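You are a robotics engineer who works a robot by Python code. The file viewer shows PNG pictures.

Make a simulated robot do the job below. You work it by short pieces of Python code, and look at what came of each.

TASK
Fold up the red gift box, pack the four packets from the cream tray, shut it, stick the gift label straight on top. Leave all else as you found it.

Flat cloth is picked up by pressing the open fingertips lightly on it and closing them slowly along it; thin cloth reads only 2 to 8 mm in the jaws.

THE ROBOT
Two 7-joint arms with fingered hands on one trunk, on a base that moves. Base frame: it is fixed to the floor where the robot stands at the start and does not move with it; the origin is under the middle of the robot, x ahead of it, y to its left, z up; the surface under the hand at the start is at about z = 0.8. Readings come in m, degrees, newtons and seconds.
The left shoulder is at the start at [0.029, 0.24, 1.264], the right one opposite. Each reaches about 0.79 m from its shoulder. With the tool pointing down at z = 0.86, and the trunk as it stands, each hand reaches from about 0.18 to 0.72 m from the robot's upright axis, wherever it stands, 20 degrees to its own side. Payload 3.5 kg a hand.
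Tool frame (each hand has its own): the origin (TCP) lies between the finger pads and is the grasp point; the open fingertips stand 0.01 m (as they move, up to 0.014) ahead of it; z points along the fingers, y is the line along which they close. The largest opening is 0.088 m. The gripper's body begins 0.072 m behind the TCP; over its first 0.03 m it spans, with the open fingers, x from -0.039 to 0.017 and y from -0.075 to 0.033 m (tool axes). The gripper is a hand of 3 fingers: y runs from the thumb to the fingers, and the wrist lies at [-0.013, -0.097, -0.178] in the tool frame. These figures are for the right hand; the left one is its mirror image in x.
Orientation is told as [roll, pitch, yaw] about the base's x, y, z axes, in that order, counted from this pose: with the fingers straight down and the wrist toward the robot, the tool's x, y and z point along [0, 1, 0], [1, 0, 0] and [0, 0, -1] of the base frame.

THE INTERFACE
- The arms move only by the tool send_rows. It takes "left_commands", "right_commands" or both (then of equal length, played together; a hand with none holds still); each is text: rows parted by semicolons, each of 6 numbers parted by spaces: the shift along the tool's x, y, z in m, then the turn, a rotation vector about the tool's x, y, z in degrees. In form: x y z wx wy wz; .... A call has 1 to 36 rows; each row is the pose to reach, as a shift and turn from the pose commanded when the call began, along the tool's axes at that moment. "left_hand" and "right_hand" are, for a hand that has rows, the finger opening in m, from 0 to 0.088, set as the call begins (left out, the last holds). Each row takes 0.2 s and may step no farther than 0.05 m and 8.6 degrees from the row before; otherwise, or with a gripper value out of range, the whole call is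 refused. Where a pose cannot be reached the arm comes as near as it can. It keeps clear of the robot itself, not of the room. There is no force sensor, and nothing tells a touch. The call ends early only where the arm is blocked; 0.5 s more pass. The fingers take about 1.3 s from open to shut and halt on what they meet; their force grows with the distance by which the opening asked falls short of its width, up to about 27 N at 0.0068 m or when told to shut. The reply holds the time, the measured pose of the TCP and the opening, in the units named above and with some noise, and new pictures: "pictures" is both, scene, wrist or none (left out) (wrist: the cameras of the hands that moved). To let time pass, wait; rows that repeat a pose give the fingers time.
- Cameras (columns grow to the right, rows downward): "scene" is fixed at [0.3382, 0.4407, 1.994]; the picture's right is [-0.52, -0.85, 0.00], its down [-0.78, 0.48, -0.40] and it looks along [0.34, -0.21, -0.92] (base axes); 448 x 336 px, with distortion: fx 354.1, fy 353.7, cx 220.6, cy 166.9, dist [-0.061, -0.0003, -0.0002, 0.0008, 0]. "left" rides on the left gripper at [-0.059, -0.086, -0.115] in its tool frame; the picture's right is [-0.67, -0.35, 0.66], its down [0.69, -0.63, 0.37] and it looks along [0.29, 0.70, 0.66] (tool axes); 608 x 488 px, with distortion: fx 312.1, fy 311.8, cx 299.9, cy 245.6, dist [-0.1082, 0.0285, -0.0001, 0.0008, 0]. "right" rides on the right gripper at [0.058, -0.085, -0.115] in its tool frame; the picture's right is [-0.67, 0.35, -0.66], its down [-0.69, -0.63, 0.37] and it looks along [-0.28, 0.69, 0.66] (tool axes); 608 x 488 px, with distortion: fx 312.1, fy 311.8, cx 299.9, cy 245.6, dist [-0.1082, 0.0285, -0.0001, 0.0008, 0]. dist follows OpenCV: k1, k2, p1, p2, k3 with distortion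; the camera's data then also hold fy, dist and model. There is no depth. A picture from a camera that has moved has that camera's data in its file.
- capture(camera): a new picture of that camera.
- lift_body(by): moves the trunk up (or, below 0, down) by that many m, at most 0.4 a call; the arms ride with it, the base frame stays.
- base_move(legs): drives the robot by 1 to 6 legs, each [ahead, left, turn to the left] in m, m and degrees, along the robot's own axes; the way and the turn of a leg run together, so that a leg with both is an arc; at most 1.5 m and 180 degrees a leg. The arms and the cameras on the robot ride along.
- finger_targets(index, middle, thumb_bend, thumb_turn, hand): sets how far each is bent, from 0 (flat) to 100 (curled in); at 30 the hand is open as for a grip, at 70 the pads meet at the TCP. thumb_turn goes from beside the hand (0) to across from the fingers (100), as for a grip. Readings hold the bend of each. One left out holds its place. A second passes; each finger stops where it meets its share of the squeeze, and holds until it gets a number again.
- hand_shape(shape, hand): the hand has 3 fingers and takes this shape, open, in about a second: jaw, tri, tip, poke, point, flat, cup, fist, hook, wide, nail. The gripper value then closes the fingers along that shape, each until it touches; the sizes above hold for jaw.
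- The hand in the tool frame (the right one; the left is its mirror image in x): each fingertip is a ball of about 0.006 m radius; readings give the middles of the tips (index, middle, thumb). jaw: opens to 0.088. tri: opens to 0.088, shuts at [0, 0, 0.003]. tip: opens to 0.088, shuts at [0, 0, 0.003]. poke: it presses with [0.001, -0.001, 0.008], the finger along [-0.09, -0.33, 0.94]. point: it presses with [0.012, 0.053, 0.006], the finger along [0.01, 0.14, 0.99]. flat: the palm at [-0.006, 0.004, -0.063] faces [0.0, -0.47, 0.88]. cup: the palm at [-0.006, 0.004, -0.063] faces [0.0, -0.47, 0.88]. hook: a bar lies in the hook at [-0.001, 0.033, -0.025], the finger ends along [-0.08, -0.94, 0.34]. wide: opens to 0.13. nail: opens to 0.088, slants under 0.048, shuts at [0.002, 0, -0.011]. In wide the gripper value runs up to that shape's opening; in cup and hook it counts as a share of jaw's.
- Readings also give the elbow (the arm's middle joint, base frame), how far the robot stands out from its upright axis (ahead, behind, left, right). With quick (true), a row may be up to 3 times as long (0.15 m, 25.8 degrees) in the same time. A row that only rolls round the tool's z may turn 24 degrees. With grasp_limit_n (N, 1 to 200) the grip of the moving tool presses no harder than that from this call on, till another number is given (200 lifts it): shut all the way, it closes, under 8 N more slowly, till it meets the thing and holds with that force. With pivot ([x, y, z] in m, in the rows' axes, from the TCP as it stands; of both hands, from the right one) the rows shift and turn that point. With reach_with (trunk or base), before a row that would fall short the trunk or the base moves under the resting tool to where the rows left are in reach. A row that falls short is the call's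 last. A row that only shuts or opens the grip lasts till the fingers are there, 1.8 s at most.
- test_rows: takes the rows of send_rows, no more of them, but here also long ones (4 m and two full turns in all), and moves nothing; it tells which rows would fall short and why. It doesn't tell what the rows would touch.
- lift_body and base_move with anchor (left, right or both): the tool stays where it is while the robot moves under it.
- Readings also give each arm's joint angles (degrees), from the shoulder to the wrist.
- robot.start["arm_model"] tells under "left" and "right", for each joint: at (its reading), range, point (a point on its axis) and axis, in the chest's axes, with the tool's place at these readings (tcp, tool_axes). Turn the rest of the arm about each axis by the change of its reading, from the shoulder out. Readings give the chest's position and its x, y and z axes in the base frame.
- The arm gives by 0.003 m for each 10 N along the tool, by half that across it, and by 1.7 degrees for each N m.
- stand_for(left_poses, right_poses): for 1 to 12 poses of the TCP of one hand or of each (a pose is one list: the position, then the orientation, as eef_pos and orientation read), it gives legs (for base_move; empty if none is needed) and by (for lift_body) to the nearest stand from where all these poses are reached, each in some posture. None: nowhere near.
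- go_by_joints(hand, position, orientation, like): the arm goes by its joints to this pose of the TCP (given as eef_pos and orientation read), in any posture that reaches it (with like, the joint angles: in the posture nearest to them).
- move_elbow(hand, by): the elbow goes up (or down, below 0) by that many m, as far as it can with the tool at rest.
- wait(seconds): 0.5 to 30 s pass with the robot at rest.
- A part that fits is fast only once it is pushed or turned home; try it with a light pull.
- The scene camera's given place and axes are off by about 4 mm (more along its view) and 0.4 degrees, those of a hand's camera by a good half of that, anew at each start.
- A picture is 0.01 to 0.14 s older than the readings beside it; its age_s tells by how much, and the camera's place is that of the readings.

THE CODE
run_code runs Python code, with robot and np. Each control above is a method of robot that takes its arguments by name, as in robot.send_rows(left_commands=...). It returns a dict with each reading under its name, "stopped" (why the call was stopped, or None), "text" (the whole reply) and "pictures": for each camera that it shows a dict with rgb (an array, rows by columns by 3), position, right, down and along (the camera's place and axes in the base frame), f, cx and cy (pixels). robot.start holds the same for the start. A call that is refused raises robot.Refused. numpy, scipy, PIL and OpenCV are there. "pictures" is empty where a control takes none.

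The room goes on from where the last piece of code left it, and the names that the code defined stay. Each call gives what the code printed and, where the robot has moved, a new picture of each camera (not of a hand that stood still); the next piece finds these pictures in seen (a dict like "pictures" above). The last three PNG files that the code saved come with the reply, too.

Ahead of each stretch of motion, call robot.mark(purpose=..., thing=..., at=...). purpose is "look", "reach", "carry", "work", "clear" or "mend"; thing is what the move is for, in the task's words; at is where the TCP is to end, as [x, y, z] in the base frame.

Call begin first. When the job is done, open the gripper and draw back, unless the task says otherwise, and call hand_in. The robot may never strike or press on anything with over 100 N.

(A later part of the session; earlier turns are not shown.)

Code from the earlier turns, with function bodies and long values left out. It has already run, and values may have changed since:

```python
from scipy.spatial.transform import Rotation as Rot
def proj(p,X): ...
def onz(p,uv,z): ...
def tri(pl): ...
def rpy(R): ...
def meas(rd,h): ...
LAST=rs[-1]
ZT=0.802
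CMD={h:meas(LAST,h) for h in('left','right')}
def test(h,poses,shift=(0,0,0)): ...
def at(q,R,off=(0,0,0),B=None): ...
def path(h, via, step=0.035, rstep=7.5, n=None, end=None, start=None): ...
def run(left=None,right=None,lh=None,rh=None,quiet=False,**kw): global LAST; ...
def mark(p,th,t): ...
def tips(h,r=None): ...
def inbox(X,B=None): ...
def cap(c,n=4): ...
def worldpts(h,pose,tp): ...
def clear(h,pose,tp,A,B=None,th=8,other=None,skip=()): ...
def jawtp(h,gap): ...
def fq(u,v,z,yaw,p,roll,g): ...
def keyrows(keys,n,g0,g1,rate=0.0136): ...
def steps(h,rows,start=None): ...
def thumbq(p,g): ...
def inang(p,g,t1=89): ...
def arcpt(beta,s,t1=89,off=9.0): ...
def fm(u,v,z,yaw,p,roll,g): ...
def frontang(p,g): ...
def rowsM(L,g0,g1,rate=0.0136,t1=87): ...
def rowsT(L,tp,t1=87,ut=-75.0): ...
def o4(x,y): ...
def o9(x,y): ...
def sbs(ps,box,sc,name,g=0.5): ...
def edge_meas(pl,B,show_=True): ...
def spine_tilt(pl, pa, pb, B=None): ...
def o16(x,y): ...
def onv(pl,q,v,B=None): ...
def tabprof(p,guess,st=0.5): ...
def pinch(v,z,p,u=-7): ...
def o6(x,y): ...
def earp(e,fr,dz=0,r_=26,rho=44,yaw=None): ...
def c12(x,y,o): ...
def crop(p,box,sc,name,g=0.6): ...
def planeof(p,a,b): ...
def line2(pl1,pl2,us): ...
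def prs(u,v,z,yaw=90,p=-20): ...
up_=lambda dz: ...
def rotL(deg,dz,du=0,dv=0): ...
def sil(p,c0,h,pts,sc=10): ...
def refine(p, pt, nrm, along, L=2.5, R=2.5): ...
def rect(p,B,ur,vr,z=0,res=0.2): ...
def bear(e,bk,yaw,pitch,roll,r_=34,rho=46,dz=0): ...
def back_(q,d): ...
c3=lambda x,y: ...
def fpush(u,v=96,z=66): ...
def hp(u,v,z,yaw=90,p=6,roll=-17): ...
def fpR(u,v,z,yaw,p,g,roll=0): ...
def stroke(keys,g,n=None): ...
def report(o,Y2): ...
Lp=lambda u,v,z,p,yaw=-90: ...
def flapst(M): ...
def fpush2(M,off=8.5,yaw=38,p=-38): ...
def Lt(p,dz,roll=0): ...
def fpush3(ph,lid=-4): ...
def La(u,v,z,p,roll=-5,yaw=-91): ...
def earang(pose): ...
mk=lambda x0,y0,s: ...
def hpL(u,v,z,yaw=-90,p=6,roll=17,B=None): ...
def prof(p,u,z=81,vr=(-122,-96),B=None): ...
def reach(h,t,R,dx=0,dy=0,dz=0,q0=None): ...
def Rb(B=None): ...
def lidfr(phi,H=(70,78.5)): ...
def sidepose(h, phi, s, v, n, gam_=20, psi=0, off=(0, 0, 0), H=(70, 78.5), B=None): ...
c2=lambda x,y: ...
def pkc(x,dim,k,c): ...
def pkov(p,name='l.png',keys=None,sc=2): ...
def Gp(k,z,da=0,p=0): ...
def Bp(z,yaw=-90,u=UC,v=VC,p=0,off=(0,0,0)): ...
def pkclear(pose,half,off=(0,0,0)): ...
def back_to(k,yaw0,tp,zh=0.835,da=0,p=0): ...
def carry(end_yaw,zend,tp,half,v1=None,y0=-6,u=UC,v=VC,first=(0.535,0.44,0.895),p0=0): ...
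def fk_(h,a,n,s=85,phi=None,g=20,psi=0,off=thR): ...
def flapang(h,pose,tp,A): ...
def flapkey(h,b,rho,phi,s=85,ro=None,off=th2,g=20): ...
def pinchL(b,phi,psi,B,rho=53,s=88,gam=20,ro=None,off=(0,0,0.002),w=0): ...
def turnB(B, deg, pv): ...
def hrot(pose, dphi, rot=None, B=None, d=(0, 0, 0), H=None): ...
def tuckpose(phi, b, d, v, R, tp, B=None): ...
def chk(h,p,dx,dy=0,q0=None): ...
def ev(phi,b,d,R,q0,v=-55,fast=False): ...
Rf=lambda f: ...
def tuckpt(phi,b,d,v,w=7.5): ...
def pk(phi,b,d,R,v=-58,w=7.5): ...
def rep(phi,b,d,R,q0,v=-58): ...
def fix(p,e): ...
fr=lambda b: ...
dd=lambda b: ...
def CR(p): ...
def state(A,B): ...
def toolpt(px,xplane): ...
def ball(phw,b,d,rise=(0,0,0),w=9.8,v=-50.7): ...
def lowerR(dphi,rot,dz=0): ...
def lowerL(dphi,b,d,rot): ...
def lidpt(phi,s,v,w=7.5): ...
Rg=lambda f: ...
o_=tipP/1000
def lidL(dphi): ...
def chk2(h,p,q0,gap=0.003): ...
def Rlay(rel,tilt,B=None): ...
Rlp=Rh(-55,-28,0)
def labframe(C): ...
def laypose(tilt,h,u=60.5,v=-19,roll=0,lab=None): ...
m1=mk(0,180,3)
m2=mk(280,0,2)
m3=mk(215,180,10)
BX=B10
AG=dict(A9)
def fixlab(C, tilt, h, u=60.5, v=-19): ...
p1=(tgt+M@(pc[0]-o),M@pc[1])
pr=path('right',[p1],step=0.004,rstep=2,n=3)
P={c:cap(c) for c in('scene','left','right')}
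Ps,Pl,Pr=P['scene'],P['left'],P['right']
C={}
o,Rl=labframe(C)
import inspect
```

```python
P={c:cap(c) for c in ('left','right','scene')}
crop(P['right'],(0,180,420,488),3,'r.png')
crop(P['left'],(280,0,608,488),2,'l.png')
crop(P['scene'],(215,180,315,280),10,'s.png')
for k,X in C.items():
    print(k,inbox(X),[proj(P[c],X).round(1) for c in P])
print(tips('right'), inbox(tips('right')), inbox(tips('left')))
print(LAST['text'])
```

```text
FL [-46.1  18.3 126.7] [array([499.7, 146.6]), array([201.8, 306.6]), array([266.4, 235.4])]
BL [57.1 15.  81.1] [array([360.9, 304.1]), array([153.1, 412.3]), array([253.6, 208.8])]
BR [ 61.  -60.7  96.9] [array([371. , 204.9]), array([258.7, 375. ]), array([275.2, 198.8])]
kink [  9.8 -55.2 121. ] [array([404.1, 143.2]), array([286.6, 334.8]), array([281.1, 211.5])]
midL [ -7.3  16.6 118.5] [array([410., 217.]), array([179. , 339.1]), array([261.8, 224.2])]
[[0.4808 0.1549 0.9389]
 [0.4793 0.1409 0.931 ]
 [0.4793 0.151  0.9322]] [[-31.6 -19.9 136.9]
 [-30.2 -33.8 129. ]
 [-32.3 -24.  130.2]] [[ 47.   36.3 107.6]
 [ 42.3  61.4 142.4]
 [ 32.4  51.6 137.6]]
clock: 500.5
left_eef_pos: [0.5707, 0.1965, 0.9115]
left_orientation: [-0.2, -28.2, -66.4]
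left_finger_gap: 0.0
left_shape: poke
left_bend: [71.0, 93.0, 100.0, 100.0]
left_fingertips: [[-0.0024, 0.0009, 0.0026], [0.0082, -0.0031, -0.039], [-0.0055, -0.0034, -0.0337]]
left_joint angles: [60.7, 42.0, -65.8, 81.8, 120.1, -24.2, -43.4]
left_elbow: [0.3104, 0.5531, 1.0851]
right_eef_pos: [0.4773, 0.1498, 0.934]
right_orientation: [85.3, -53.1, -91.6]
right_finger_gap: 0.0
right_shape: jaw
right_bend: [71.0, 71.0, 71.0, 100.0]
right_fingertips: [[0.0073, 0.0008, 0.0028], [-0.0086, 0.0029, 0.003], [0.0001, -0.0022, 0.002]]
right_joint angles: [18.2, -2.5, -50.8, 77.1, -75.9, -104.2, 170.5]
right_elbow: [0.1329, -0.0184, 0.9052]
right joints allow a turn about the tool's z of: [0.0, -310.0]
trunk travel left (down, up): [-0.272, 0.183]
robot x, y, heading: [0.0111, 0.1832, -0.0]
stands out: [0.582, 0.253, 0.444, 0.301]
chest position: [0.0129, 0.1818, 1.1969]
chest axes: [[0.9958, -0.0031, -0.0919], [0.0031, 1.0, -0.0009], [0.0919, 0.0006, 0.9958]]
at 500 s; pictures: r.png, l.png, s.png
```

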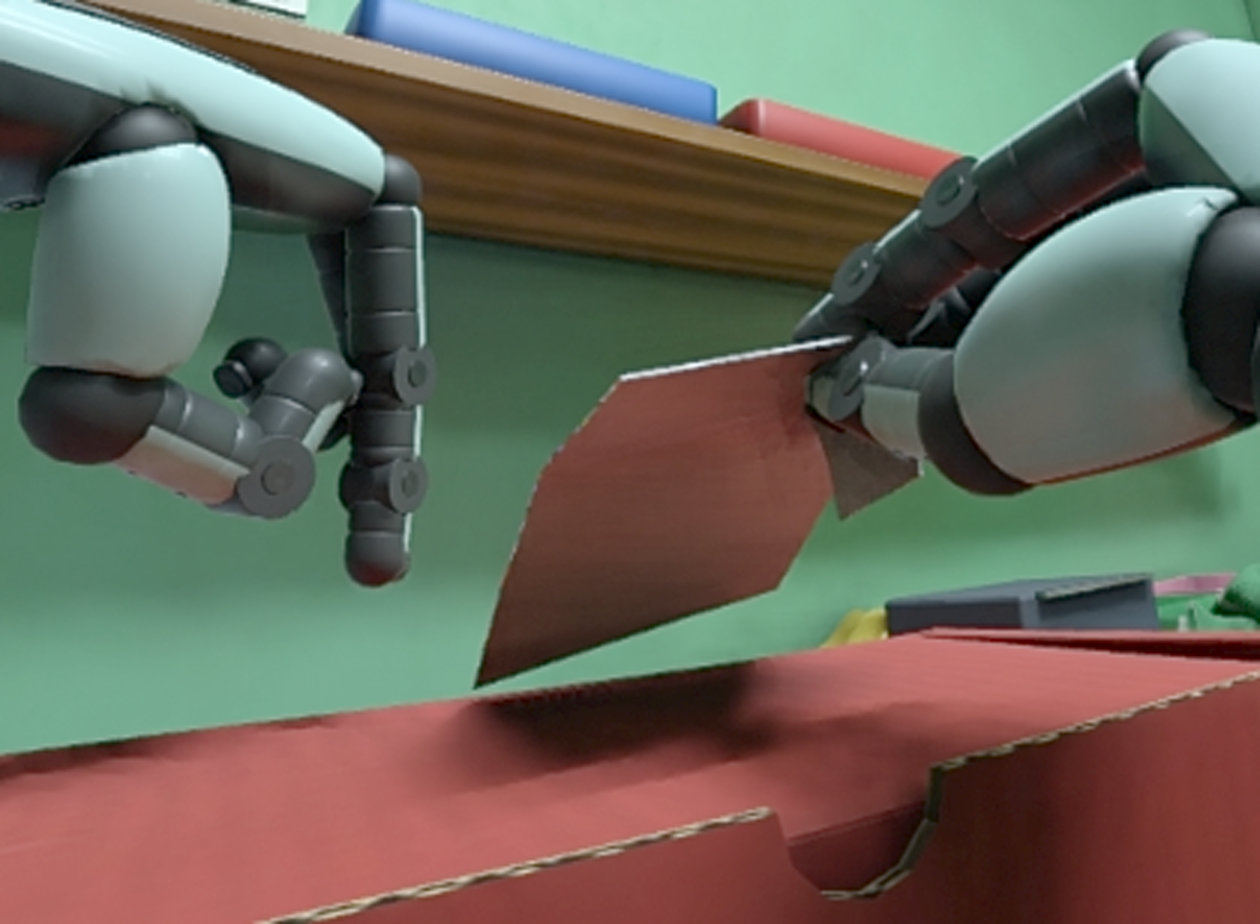

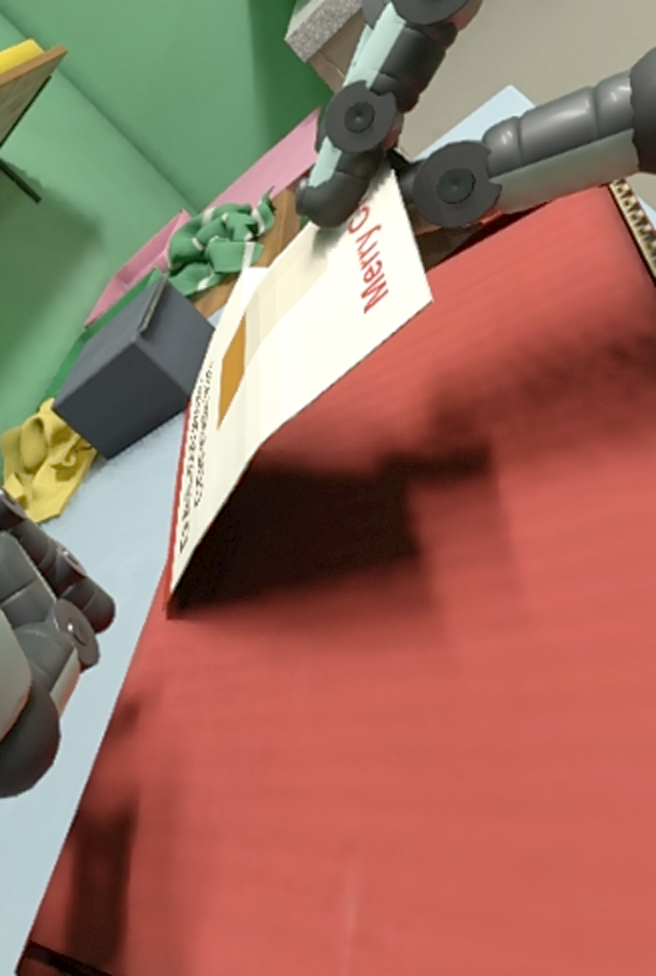

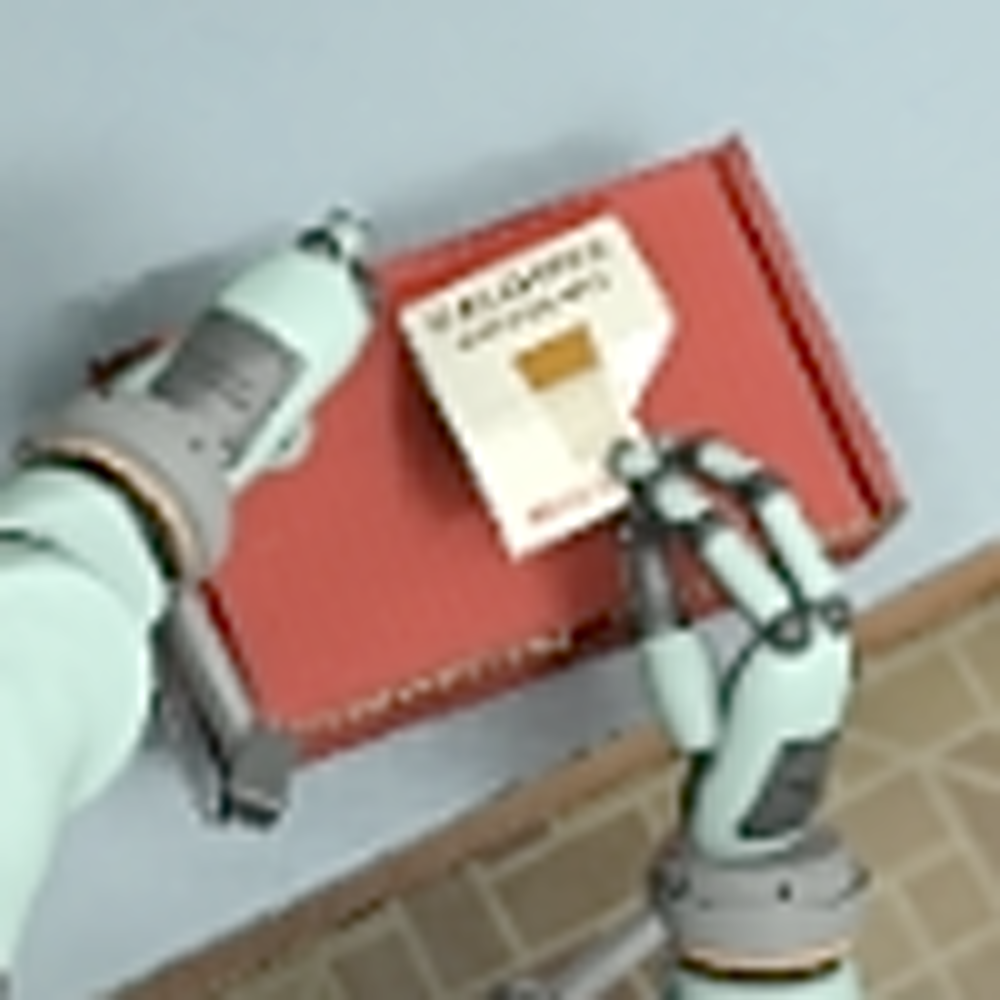

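```python
t0,Rr0=CMD['right']
print('tool axes in box',(Rb().T@Rr0).round(2))
def Rz(a): return Rot.from_euler('z',a,degrees=True).as_matrix()
for dv in (0,8,18):
  for dy in (0,2):
    p=at((-37,-28.3+dv,118),Rz(dy)@Rr0)
    pp=path('right',[p],step=0.006)
    print(dv,dy,test('right',pp), clear('right',p,np.array(LAST['right_fingertips']),AG,th=12)[:4])
```

```text
tool axes in box [[-0.06  0.11  0.99]
 [ 0.8  -0.59  0.11]
 [ 0.6   0.8  -0.05]]
0 0 ['every row is in reach'] []
0 2 ['every row is in reach'] []
8 0 ["right hand would fall short: row 3 (row 3: the arm would meet the robot's body; short by 0.006 m and 0.0 degrees; another posture of the arm reaches the last pose; with reach_with the robot looks for a place from which the rows are in reach)"] []
8 2 ['every row is in reach'] []
18 0 ["right hand would fall short: row 3, 4 (row 3: the arm would meet the robot's body; short by 0.006 m and 0.0 degrees; another posture of the arm reaches the last pose; with reach_with the robot looks for a place from which the rows are in reach)"] []
18 2 ["right hand would fall short: row 3, 4 (row 3: the arm would meet the robot's body; short by 0.003 m and 0.0 degrees; another posture of the arm reaches the last pose; with reach_with the robot looks for a place from which the rows are in reach)"] []
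at 500 s; pictures: scene
```

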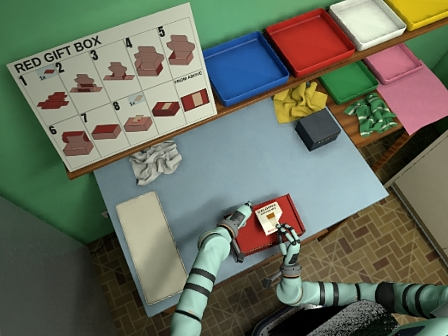

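```python
ps=cap('scene',8)
crop(ps,(140,70,220,130),14,'s.png',g=1.0)
```

```text
at 500 s; pictures: s.png
```

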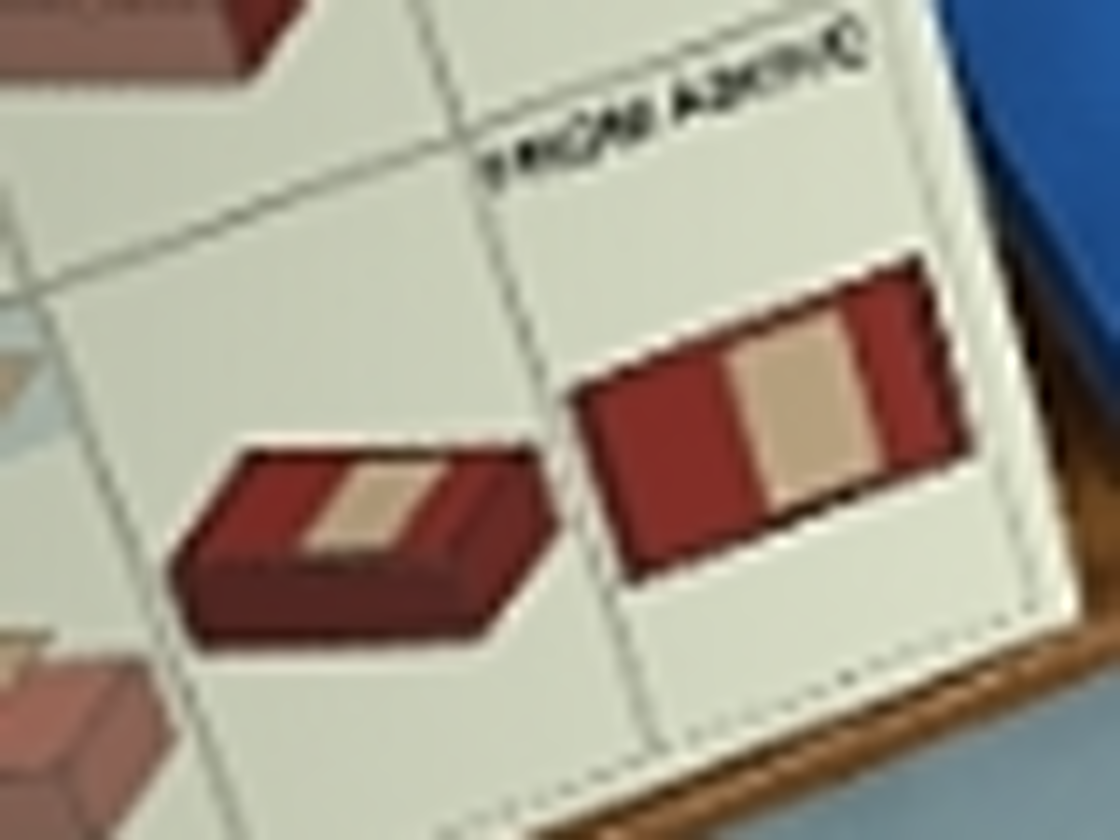

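```python
p=at((-36.5,-28.0,120),Rz(1.8)@Rr0)
pm=at((-35.0,-28.1,130),Rz(1.8)@Rr0)
pp=path('right',[pm,p],step=0.005,rstep=2)
print(len(pp),test('right',pp))
mark('carry','gift label',p[0])
r=run(right=pp)
P={c:cap(c) for c in ('left','right','scene')}
crop(P['right'],(0,180,420,488),3,'r.png')
crop(P['left'],(280,0,608,488),2,'l.png')
crop(P['scene'],(215,180,315,280),10,'s.png')
print(inbox(tips('right')))
```

```text
4 ['every row is in reach']
{"right joints allow a turn about the tool's z of": [0.0, -310.0]}
right pos [0.4758 0.1487 0.9213] box [-35.3 -27.  119.3] rpy [85.2, -53.2, -90.0] err mm [ 1.4  0.8 -0.7] deg [-0.2 -0.1 -0.3] gap 0.0 bend [71.0, 71.0, 71.0, 100.0]
   tips [[7.3, 0.8, 2.8], [-8.6, 2.9, 3.0], [0.1, -2.2, 2.0]] q [16.4, -3.2, -49.1, 75.3, -79.9, -101.3, 172.4]
[[-33.  -21.2 124.2]
 [-31.3 -35.1 116.3]
 [-33.6 -25.3 117.5]]
at 502 s; pictures: scene, right, r.png, l.png, s.png
```

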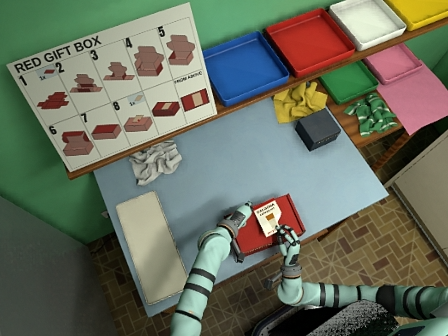

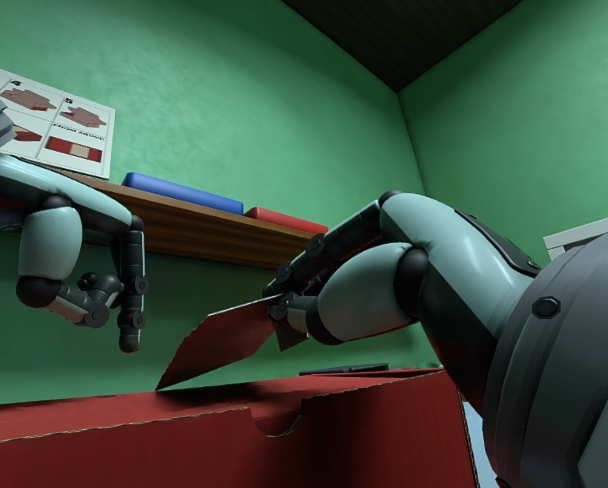

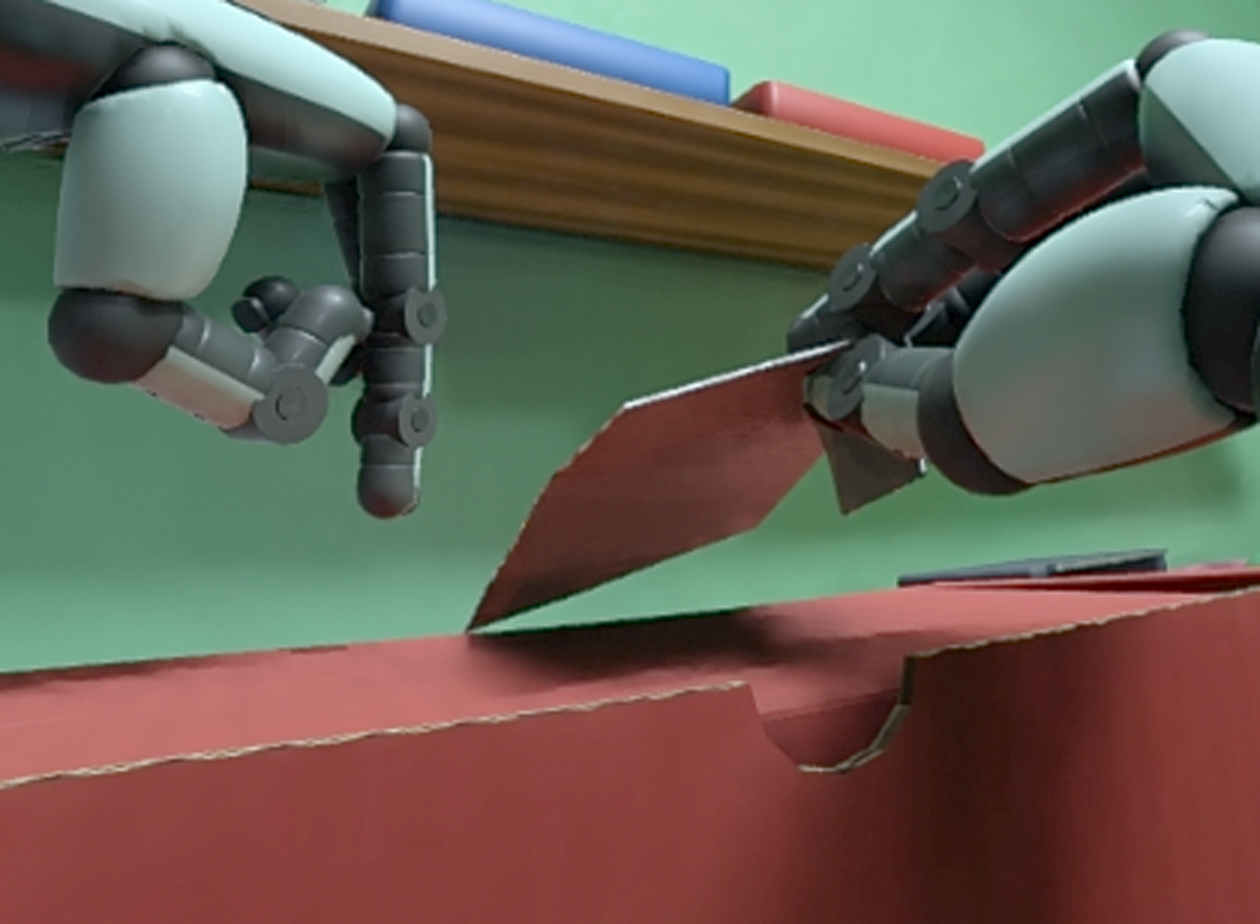

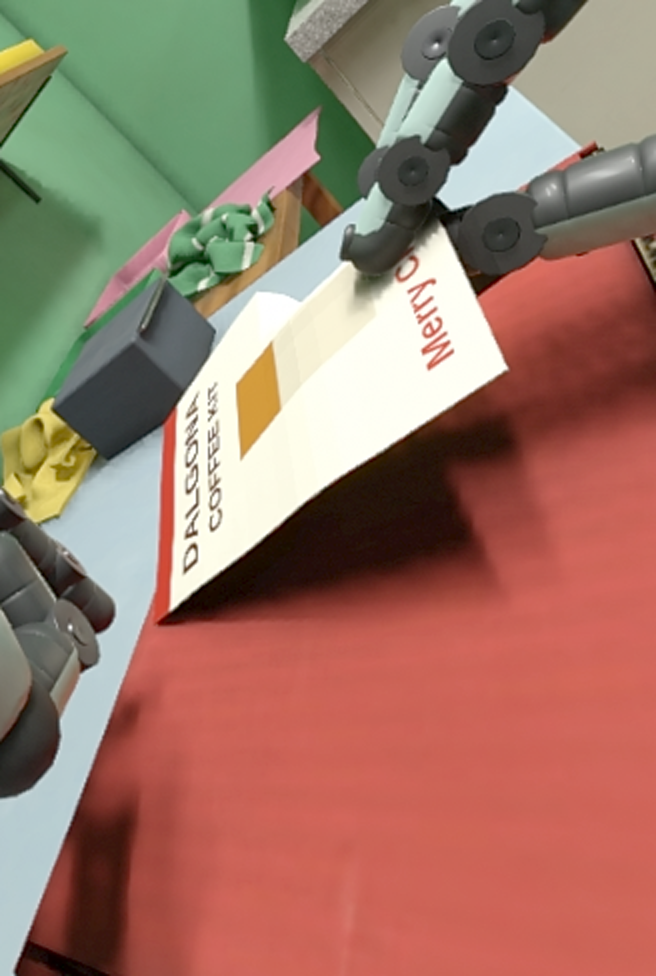

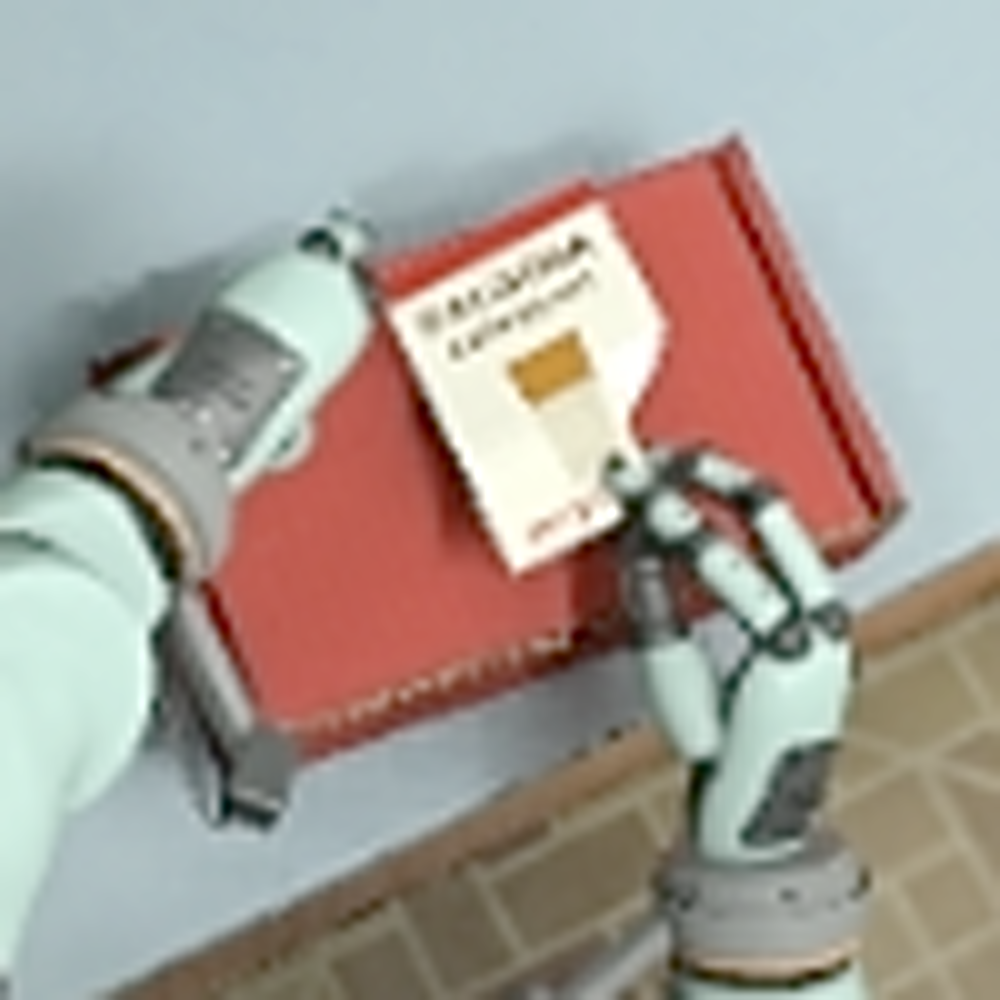

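```python
def T(name,*obs):
    X,res=tri(list(obs));print(name,inbox(X),res);return X
Pr,Pl,Ps=P['right'],P['left'],P['scene']
C['BL']=T('BL',(Pr,m1(466,632)),(Pl,m2(156,622)))
C['FL']=T('FL',(Pr,m1(625,406)),(Pl,m2(508,371)))
T('FL3',(Pr,m1(625,406)),(Pl,m2(508,371)),(Ps,m3(513,578)))
C['BR']=T('BR',(Pr,m1(756,527)),(Ps,m3(586,177)))
C['midL']=T('midL',(Pr,m1(553,478)),(Pl,m2(300,506)))
print([proj(Pl,C['BR'])*2-np.array([560,0])])
print('BL on lid',inbox(onz(Pl,m2(156,622),ZT+0.0785)))
crop(Pl,(335,170,435,330),7,'l.png')
crop(Pr,(130,330,290,420),8,'r.png')
```

```text
BL [60.3 16.  80. ] [np.float64(2.7), np.float64(2.7)]
FL [-47.4  15.6 110.4] [np.float64(4.8), np.float64(5.9)]
FL3 [-48.2  17.2 110.6] [np.float64(7.3), np.float64(4.9), np.float64(0.6)]
BR [ 67.  -56.5  99.5] [np.float64(1.1), np.float64(0.3)]
midL [ -5.1  16.  104. ] [np.float64(8.8), np.float64(10.3)]
[array([161.4579, 420.0801])]
BL on lid [[61.3 16.7 78.5]]
at 502 s; pictures: l.png, r.png
```

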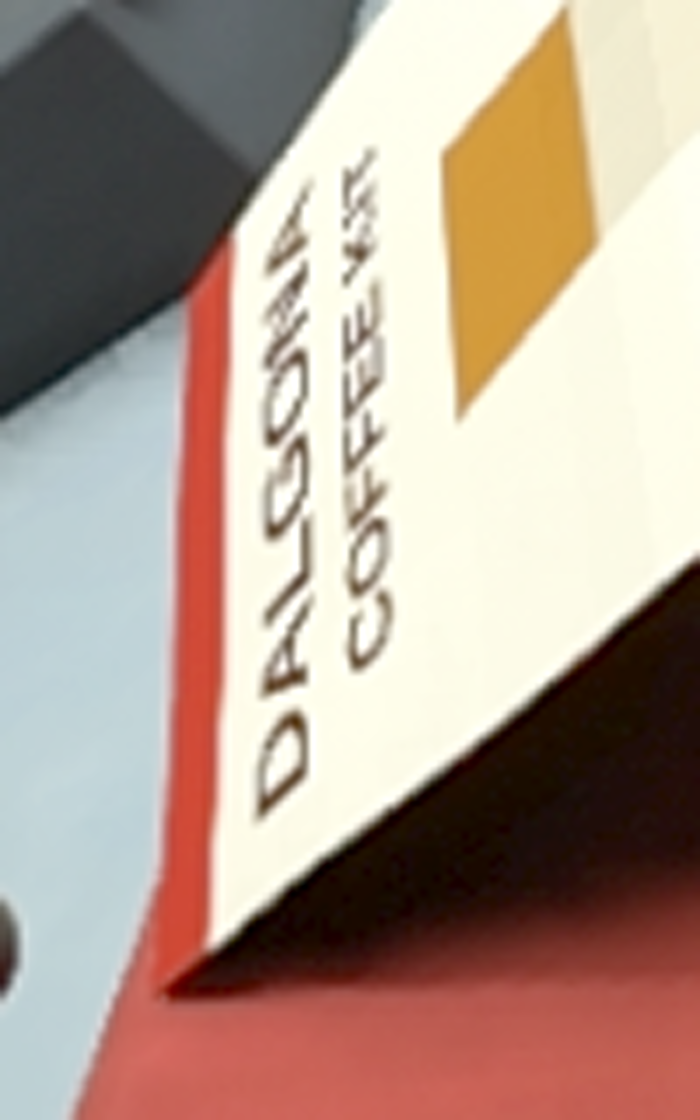

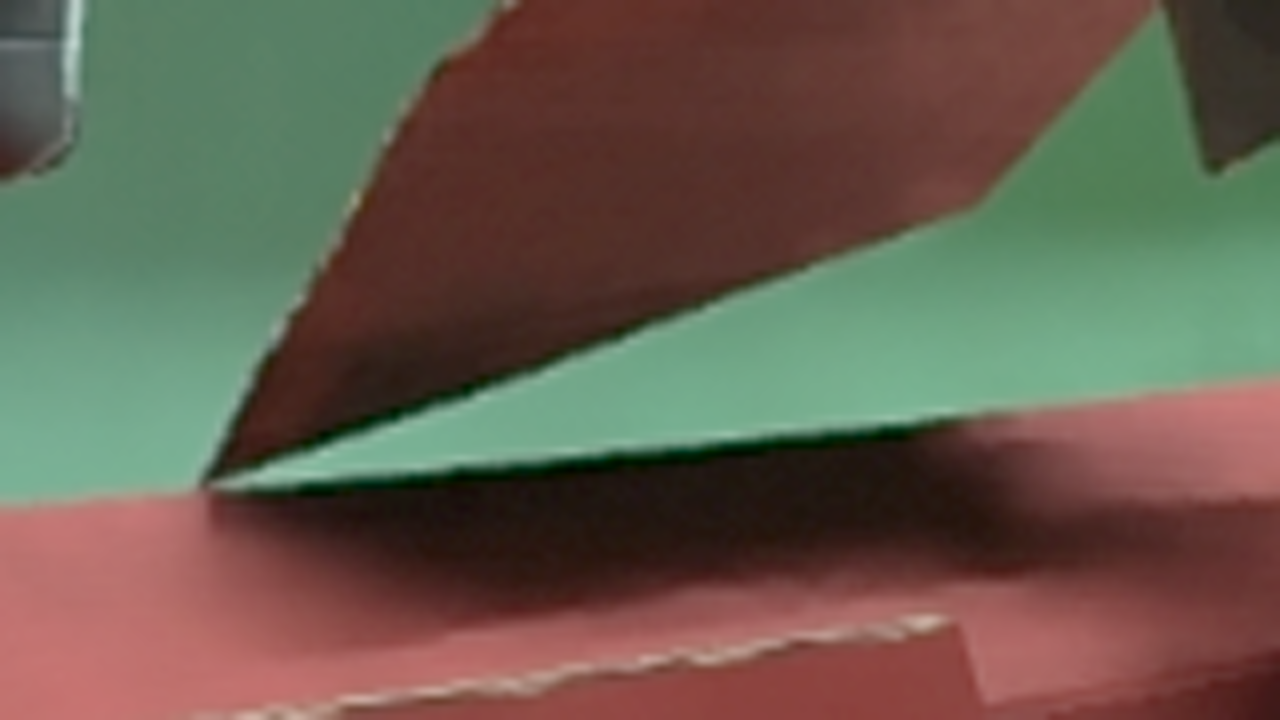

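```python
via=[at((51,8,108),Rlp,o_),at((53,-16,104),Rlp,o_),at((52,-18.5,94),Rlp,o_),at((49,-19,82.5),Rlp,o_)]
pp=path('left',via,step=0.018,end=0.003)
print(len(pp),test('left',pp))
tpL=np.array(LAST['left_fingertips']);oth=worldpts('right',meas(LAST,'right'),np.array(LAST['right_fingertips']))
for p in pp[2::2]: print(clear('left',p,tpL,AG,th=8,other=oth)[:3])
```

```text
7 ['every row is in reach']
[]
[(6, 'index', 'lid', (162, -15, -15)), (7, 'middle', 'lid', (162, -15, -16)), (7, 'thumb', 'lid', (162, -15, -16))]
[(-1, 'index', 'lid', (164, -16, -8)), (-1, 'middle', 'lid', (164, -16, -8)), (-1, 'thumb', 'lid', (164, -16, -8))]
at 502 s; pictures: scene
```

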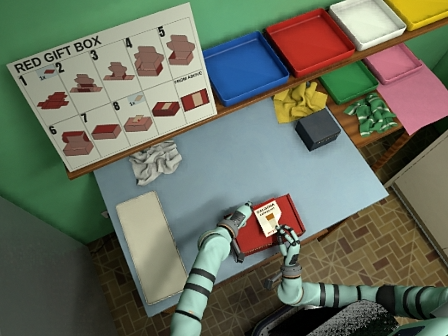

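```python
pp=path('left',via[:2],step=0.018)+path('left',via[2:],step=0.005,end=0.002,start=via[1])
print(len(pp))
mark('work','gift label',via[-1][0])
r=run(left=pp)
P={c:cap(c) for c in ('left','right','scene')}
crop(P['right'],(0,180,420,488),3,'r.png')
crop(P['left'],(200,0,608,488),2,'l.png')
crop(P['scene'],(215,180,315,280),10,'s.png')
print(inbox(tips('left')),inbox(tips('right')))
```

```text
9
{"left joints allow a turn about the tool's z of": [80.0, 0.0]}
left pos [0.5629 0.1434 0.8888] box [ 51.  -14.3  86.8] rpy [-0.2, -28.5, -66.3] err mm [2.8 0.7 2.6] deg [-0.5 -0.   0.2] gap 0.0 bend [68.0, 93.0, 100.0, 100.0]
   tips [[-0.8, 3.9, 3.9], [8.2, -3.1, -39.0], [-5.5, -3.4, -33.7]] q [63.3, 34.8, -71.8, 77.8, 114.5, -17.1, -40.7]
[[ 53.4 -19.   85.2]
 [ 45.4   7.9 119.6]
 [ 35.6  -1.9 114.8]] [[-32.1 -21.6 124.3]
 [-30.6 -35.3 114.4]
 [-32.8 -24.8 117.1]]
at 504 s; pictures: scene, left, r.png, l.png, s.png
```

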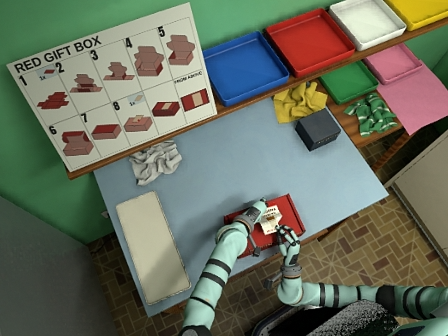

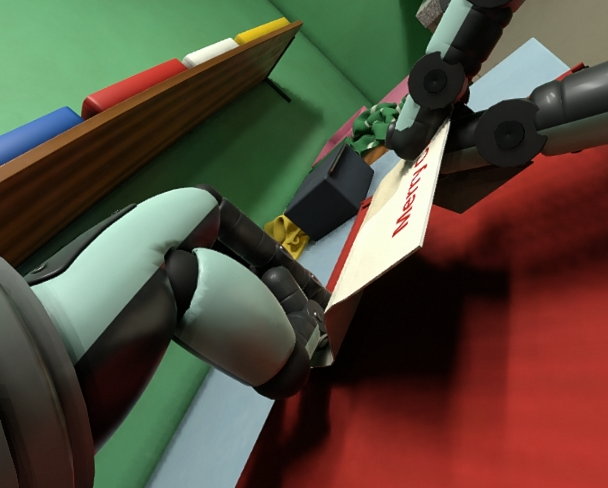

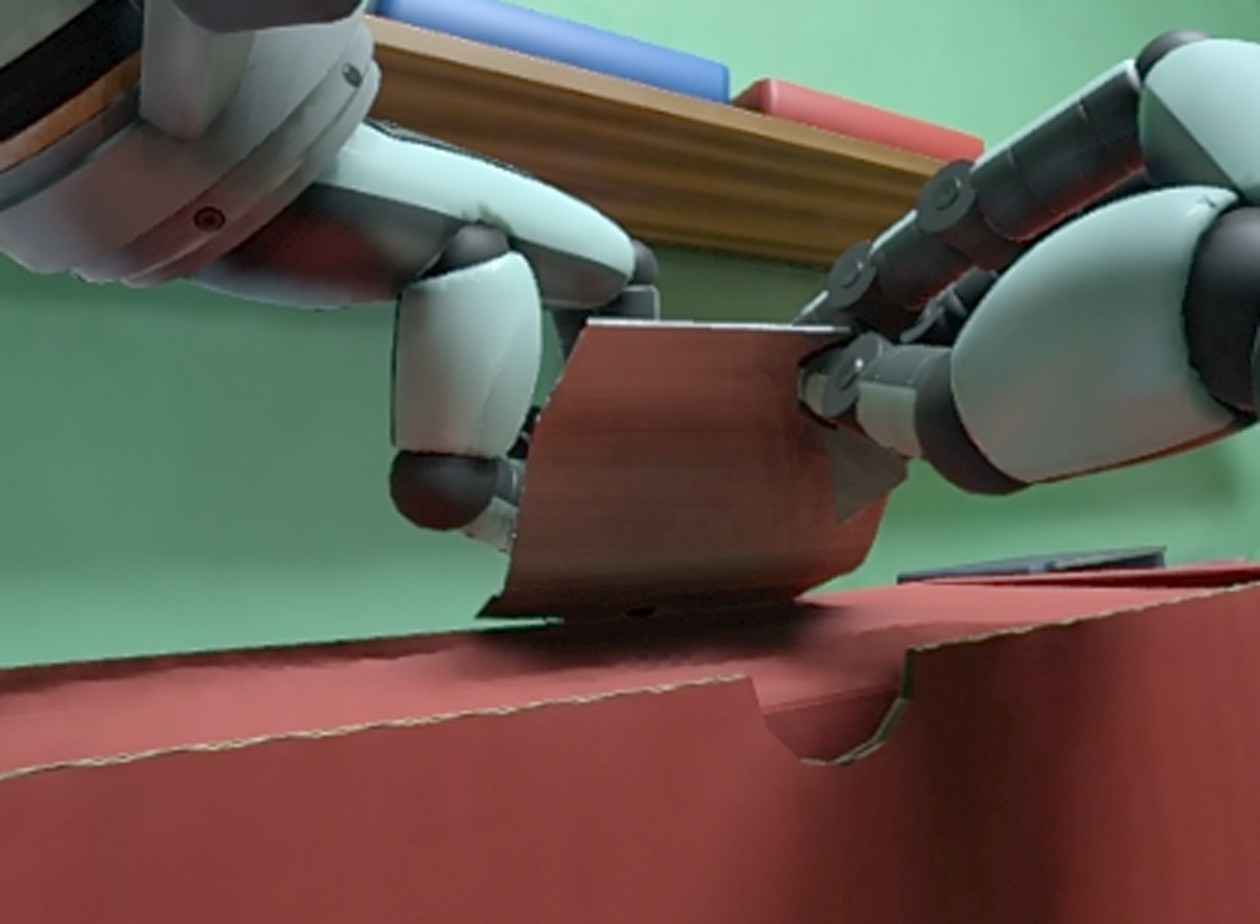

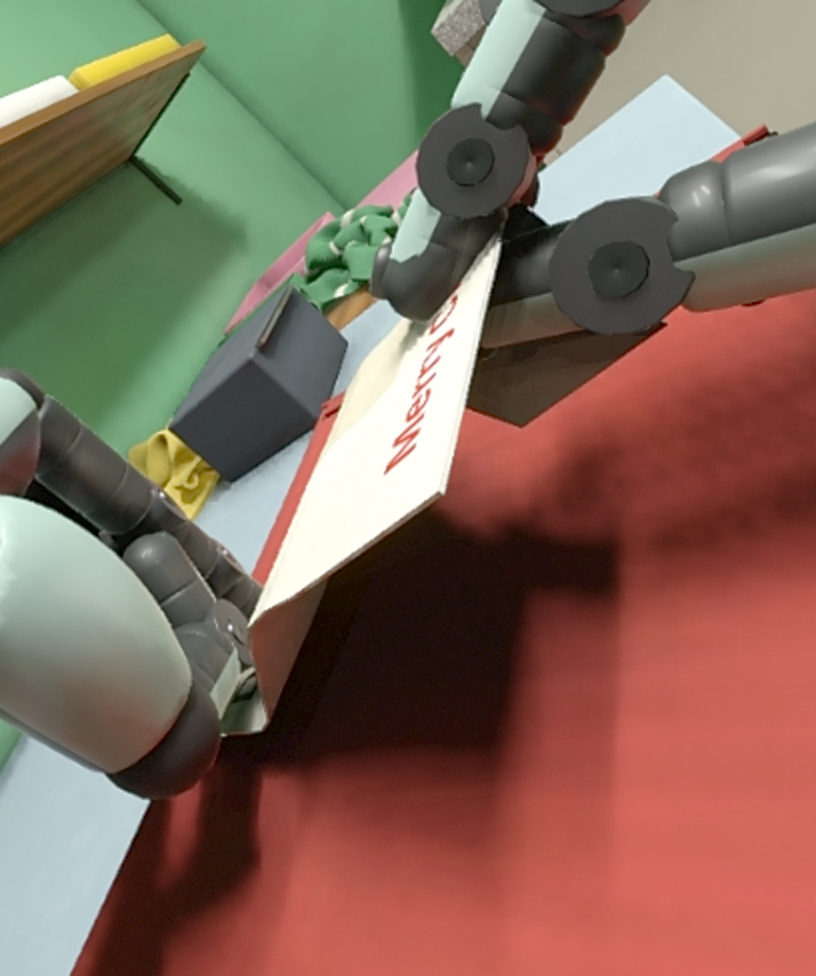

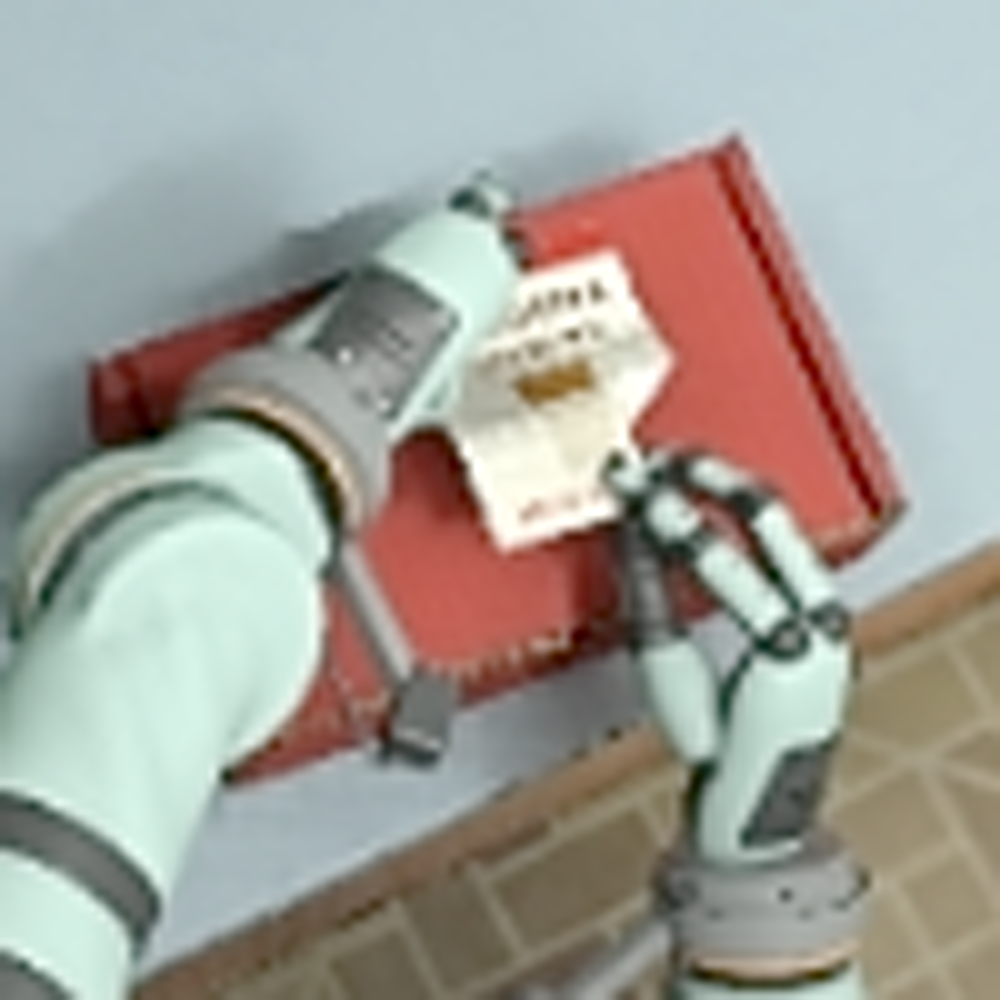

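```python
Pr,Pl,Ps=P['right'],P['left'],P['scene']
m2b=mk(200,0,2)
C['FL']=T('FL',(Pr,m1(588,320)),(Pl,m2b(443,493)),(Ps,m3(504,553)))
T('midL',(Pr,m1(527,450)),(Pl,m2b(250,625)))
T('lowL',(Pr,m1(503,597)),(Pl,m2b(267,730)))
for z in (79,81,83): print('BL',z,inbox(onz(Pr,m1(476,616),ZT+z/1000)))
print('stripeR',inbox(onz(Ps,m3(613,251),ZT+0.080)),'BR',inbox(onz(Ps,m3(601,222),ZT+0.079)))
print('stripe mid',inbox(onz(Ps,m3(530,272),ZT+0.079)))
Ps=cap('scene',12)
crop(Ps,(250,190,300,240),20,'s.png',g=1.3)
crop(Pr,(140,340,320,410),7,'r.png',g=0.4)
crop(Pl,(270,290,370,400),9,'l.png',g=0.4)
```

```text
FL [-42.3  20.1 122.3] [np.float64(5.9), np.float64(10.3), np.float64(0.3)]
midL [ -2.5  17.1 110.8] [np.float64(1.0), np.float64(1.8)]
lowL [20.5 16.8 87.1] [np.float64(3.1), np.float64(4.7)]
BL 79 [[182.5  -8.9  79. ]]
BL 81 [[125.5   1.3  81. ]]
BL 83 [[68.5 11.4 83. ]]
stripeR [[ 46.  -59.2  80. ]] BR [[ 56.8 -59.6  79. ]]
stripe mid [[ 48.7 -31.   79. ]]
at 504 s; pictures: s.png, r.png, l.png
```

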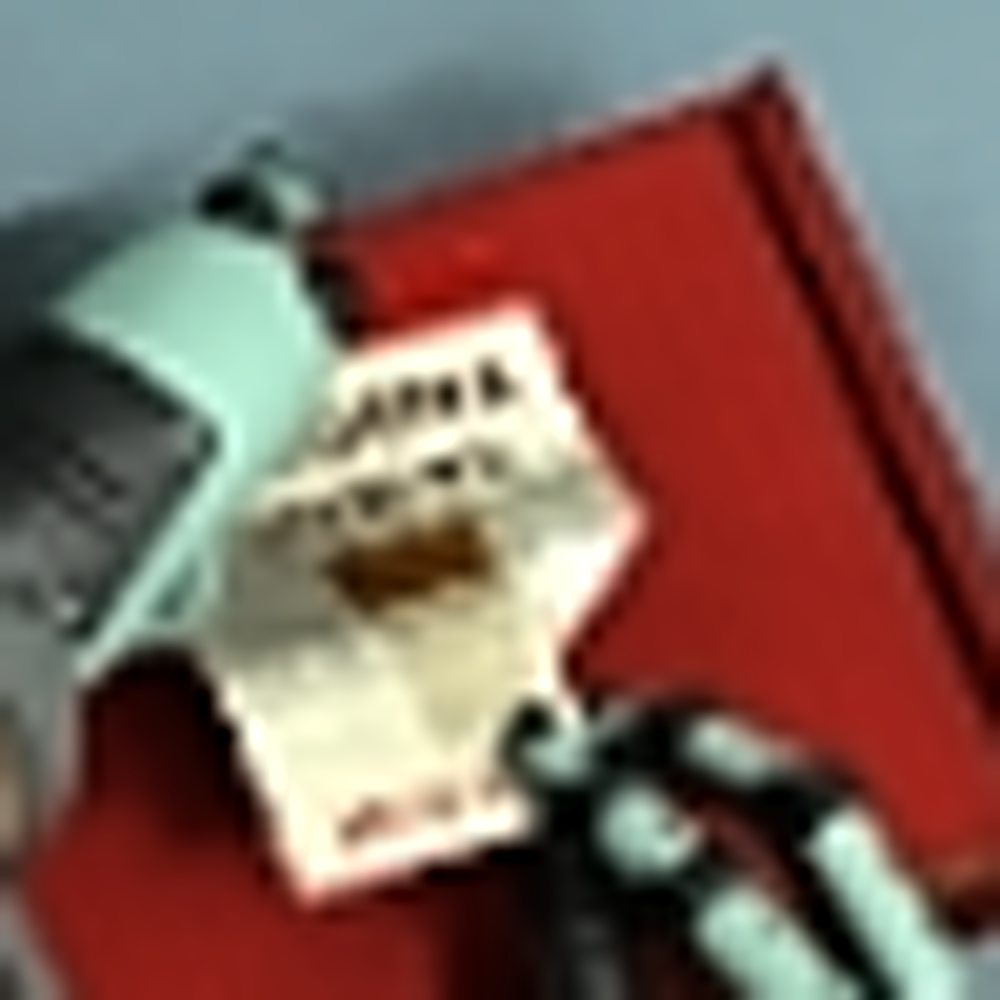

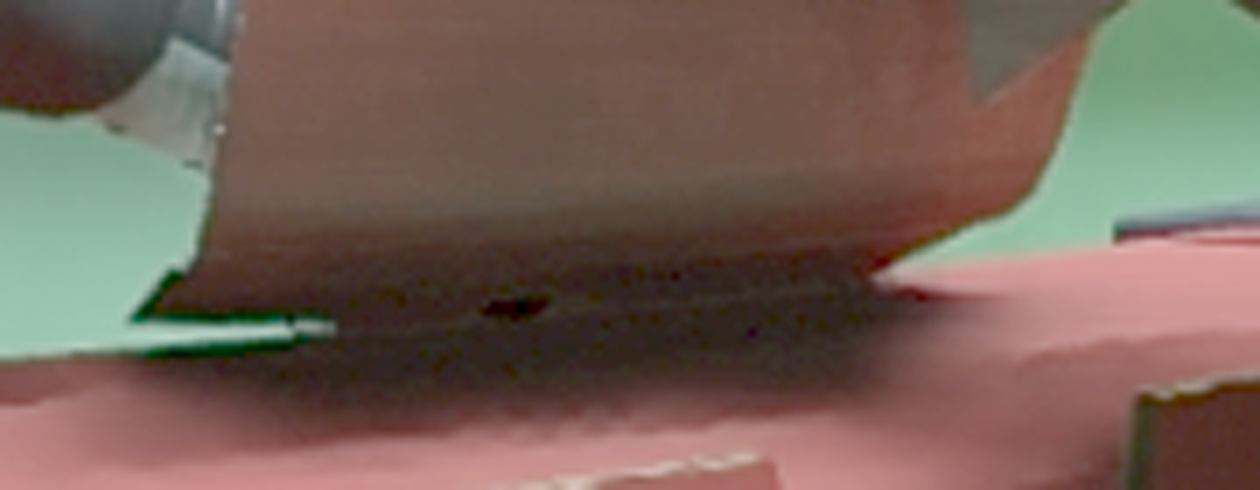

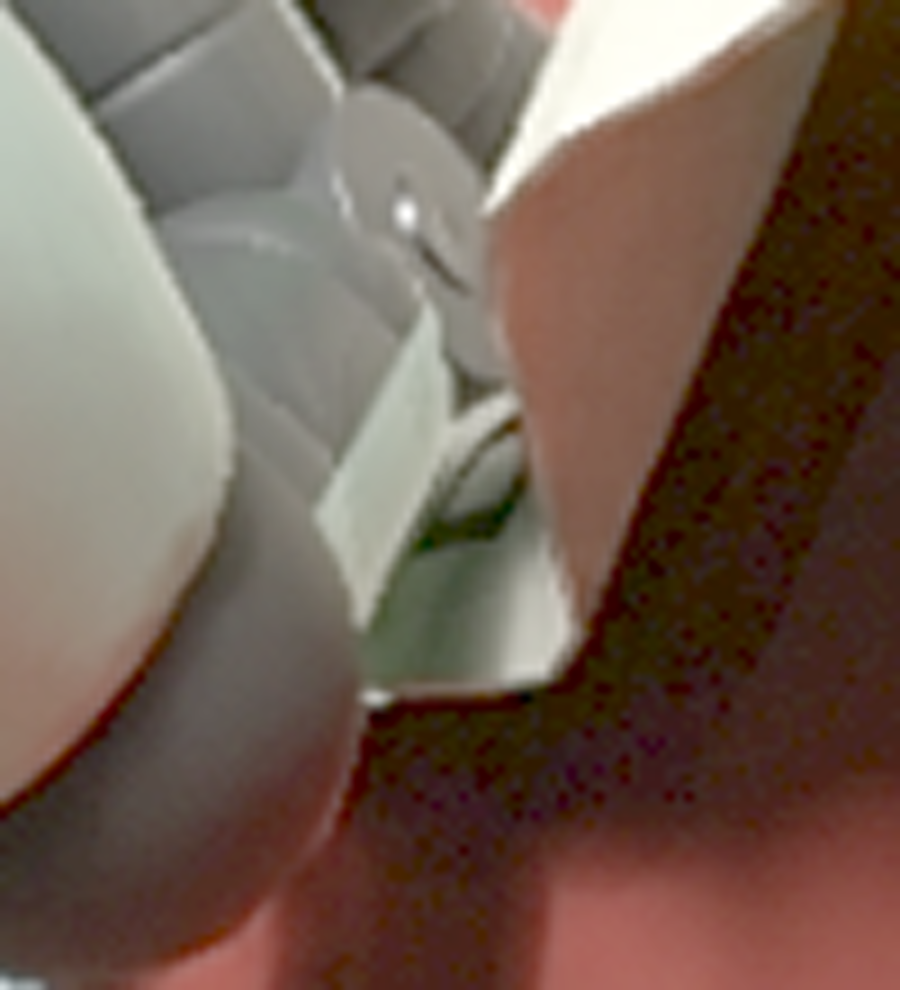

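```python
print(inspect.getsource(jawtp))
Rr1=CMD['right'][1]
print(inbox(CMD['right'][0]))
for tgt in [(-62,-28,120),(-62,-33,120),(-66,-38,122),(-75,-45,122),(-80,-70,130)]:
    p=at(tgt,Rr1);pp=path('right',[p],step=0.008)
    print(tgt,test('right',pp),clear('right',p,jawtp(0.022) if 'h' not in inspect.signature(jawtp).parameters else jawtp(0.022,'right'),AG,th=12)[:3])
```

```text
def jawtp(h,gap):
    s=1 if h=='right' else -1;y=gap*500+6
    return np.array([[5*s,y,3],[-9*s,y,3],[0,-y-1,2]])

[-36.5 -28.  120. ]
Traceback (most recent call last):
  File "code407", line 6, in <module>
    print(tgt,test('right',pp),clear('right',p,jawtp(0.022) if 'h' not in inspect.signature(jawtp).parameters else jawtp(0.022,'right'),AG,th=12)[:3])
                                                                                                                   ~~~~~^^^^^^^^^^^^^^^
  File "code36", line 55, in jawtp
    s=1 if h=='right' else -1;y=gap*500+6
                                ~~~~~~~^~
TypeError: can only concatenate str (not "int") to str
at 504 s; pictures: scene
```

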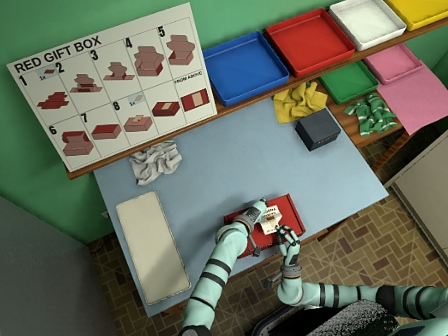

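```python
for tgt in [(-36.5,-28,120),(-62,-28,120),(-62,-33,120),(-66,-38,122),(-75,-45,122),(-80,-70,130)]:
    p=at(tgt,Rr1);pp=path('right',[p],step=0.008) if tgt[0]<-40 else [p]
    print(tgt,test('right',pp),clear('right',p,jawtp('right',0.022)/1000,AG,th=20)[:3])
```

```text
(-36.5, -28, 120) ['every row is in reach'] [(18, 'thumb', 'front', (-175, -20, -12))]
(-62, -28, 120) ['every row is in reach'] []
(-62, -33, 120) ['every row is in reach'] []
(-66, -38, 122) ['every row is in reach'] []
(-75, -45, 122) ['every row is in reach'] []
(-80, -70, 130) ['every row is in reach'] []
at 504 s; pictures: scene
```

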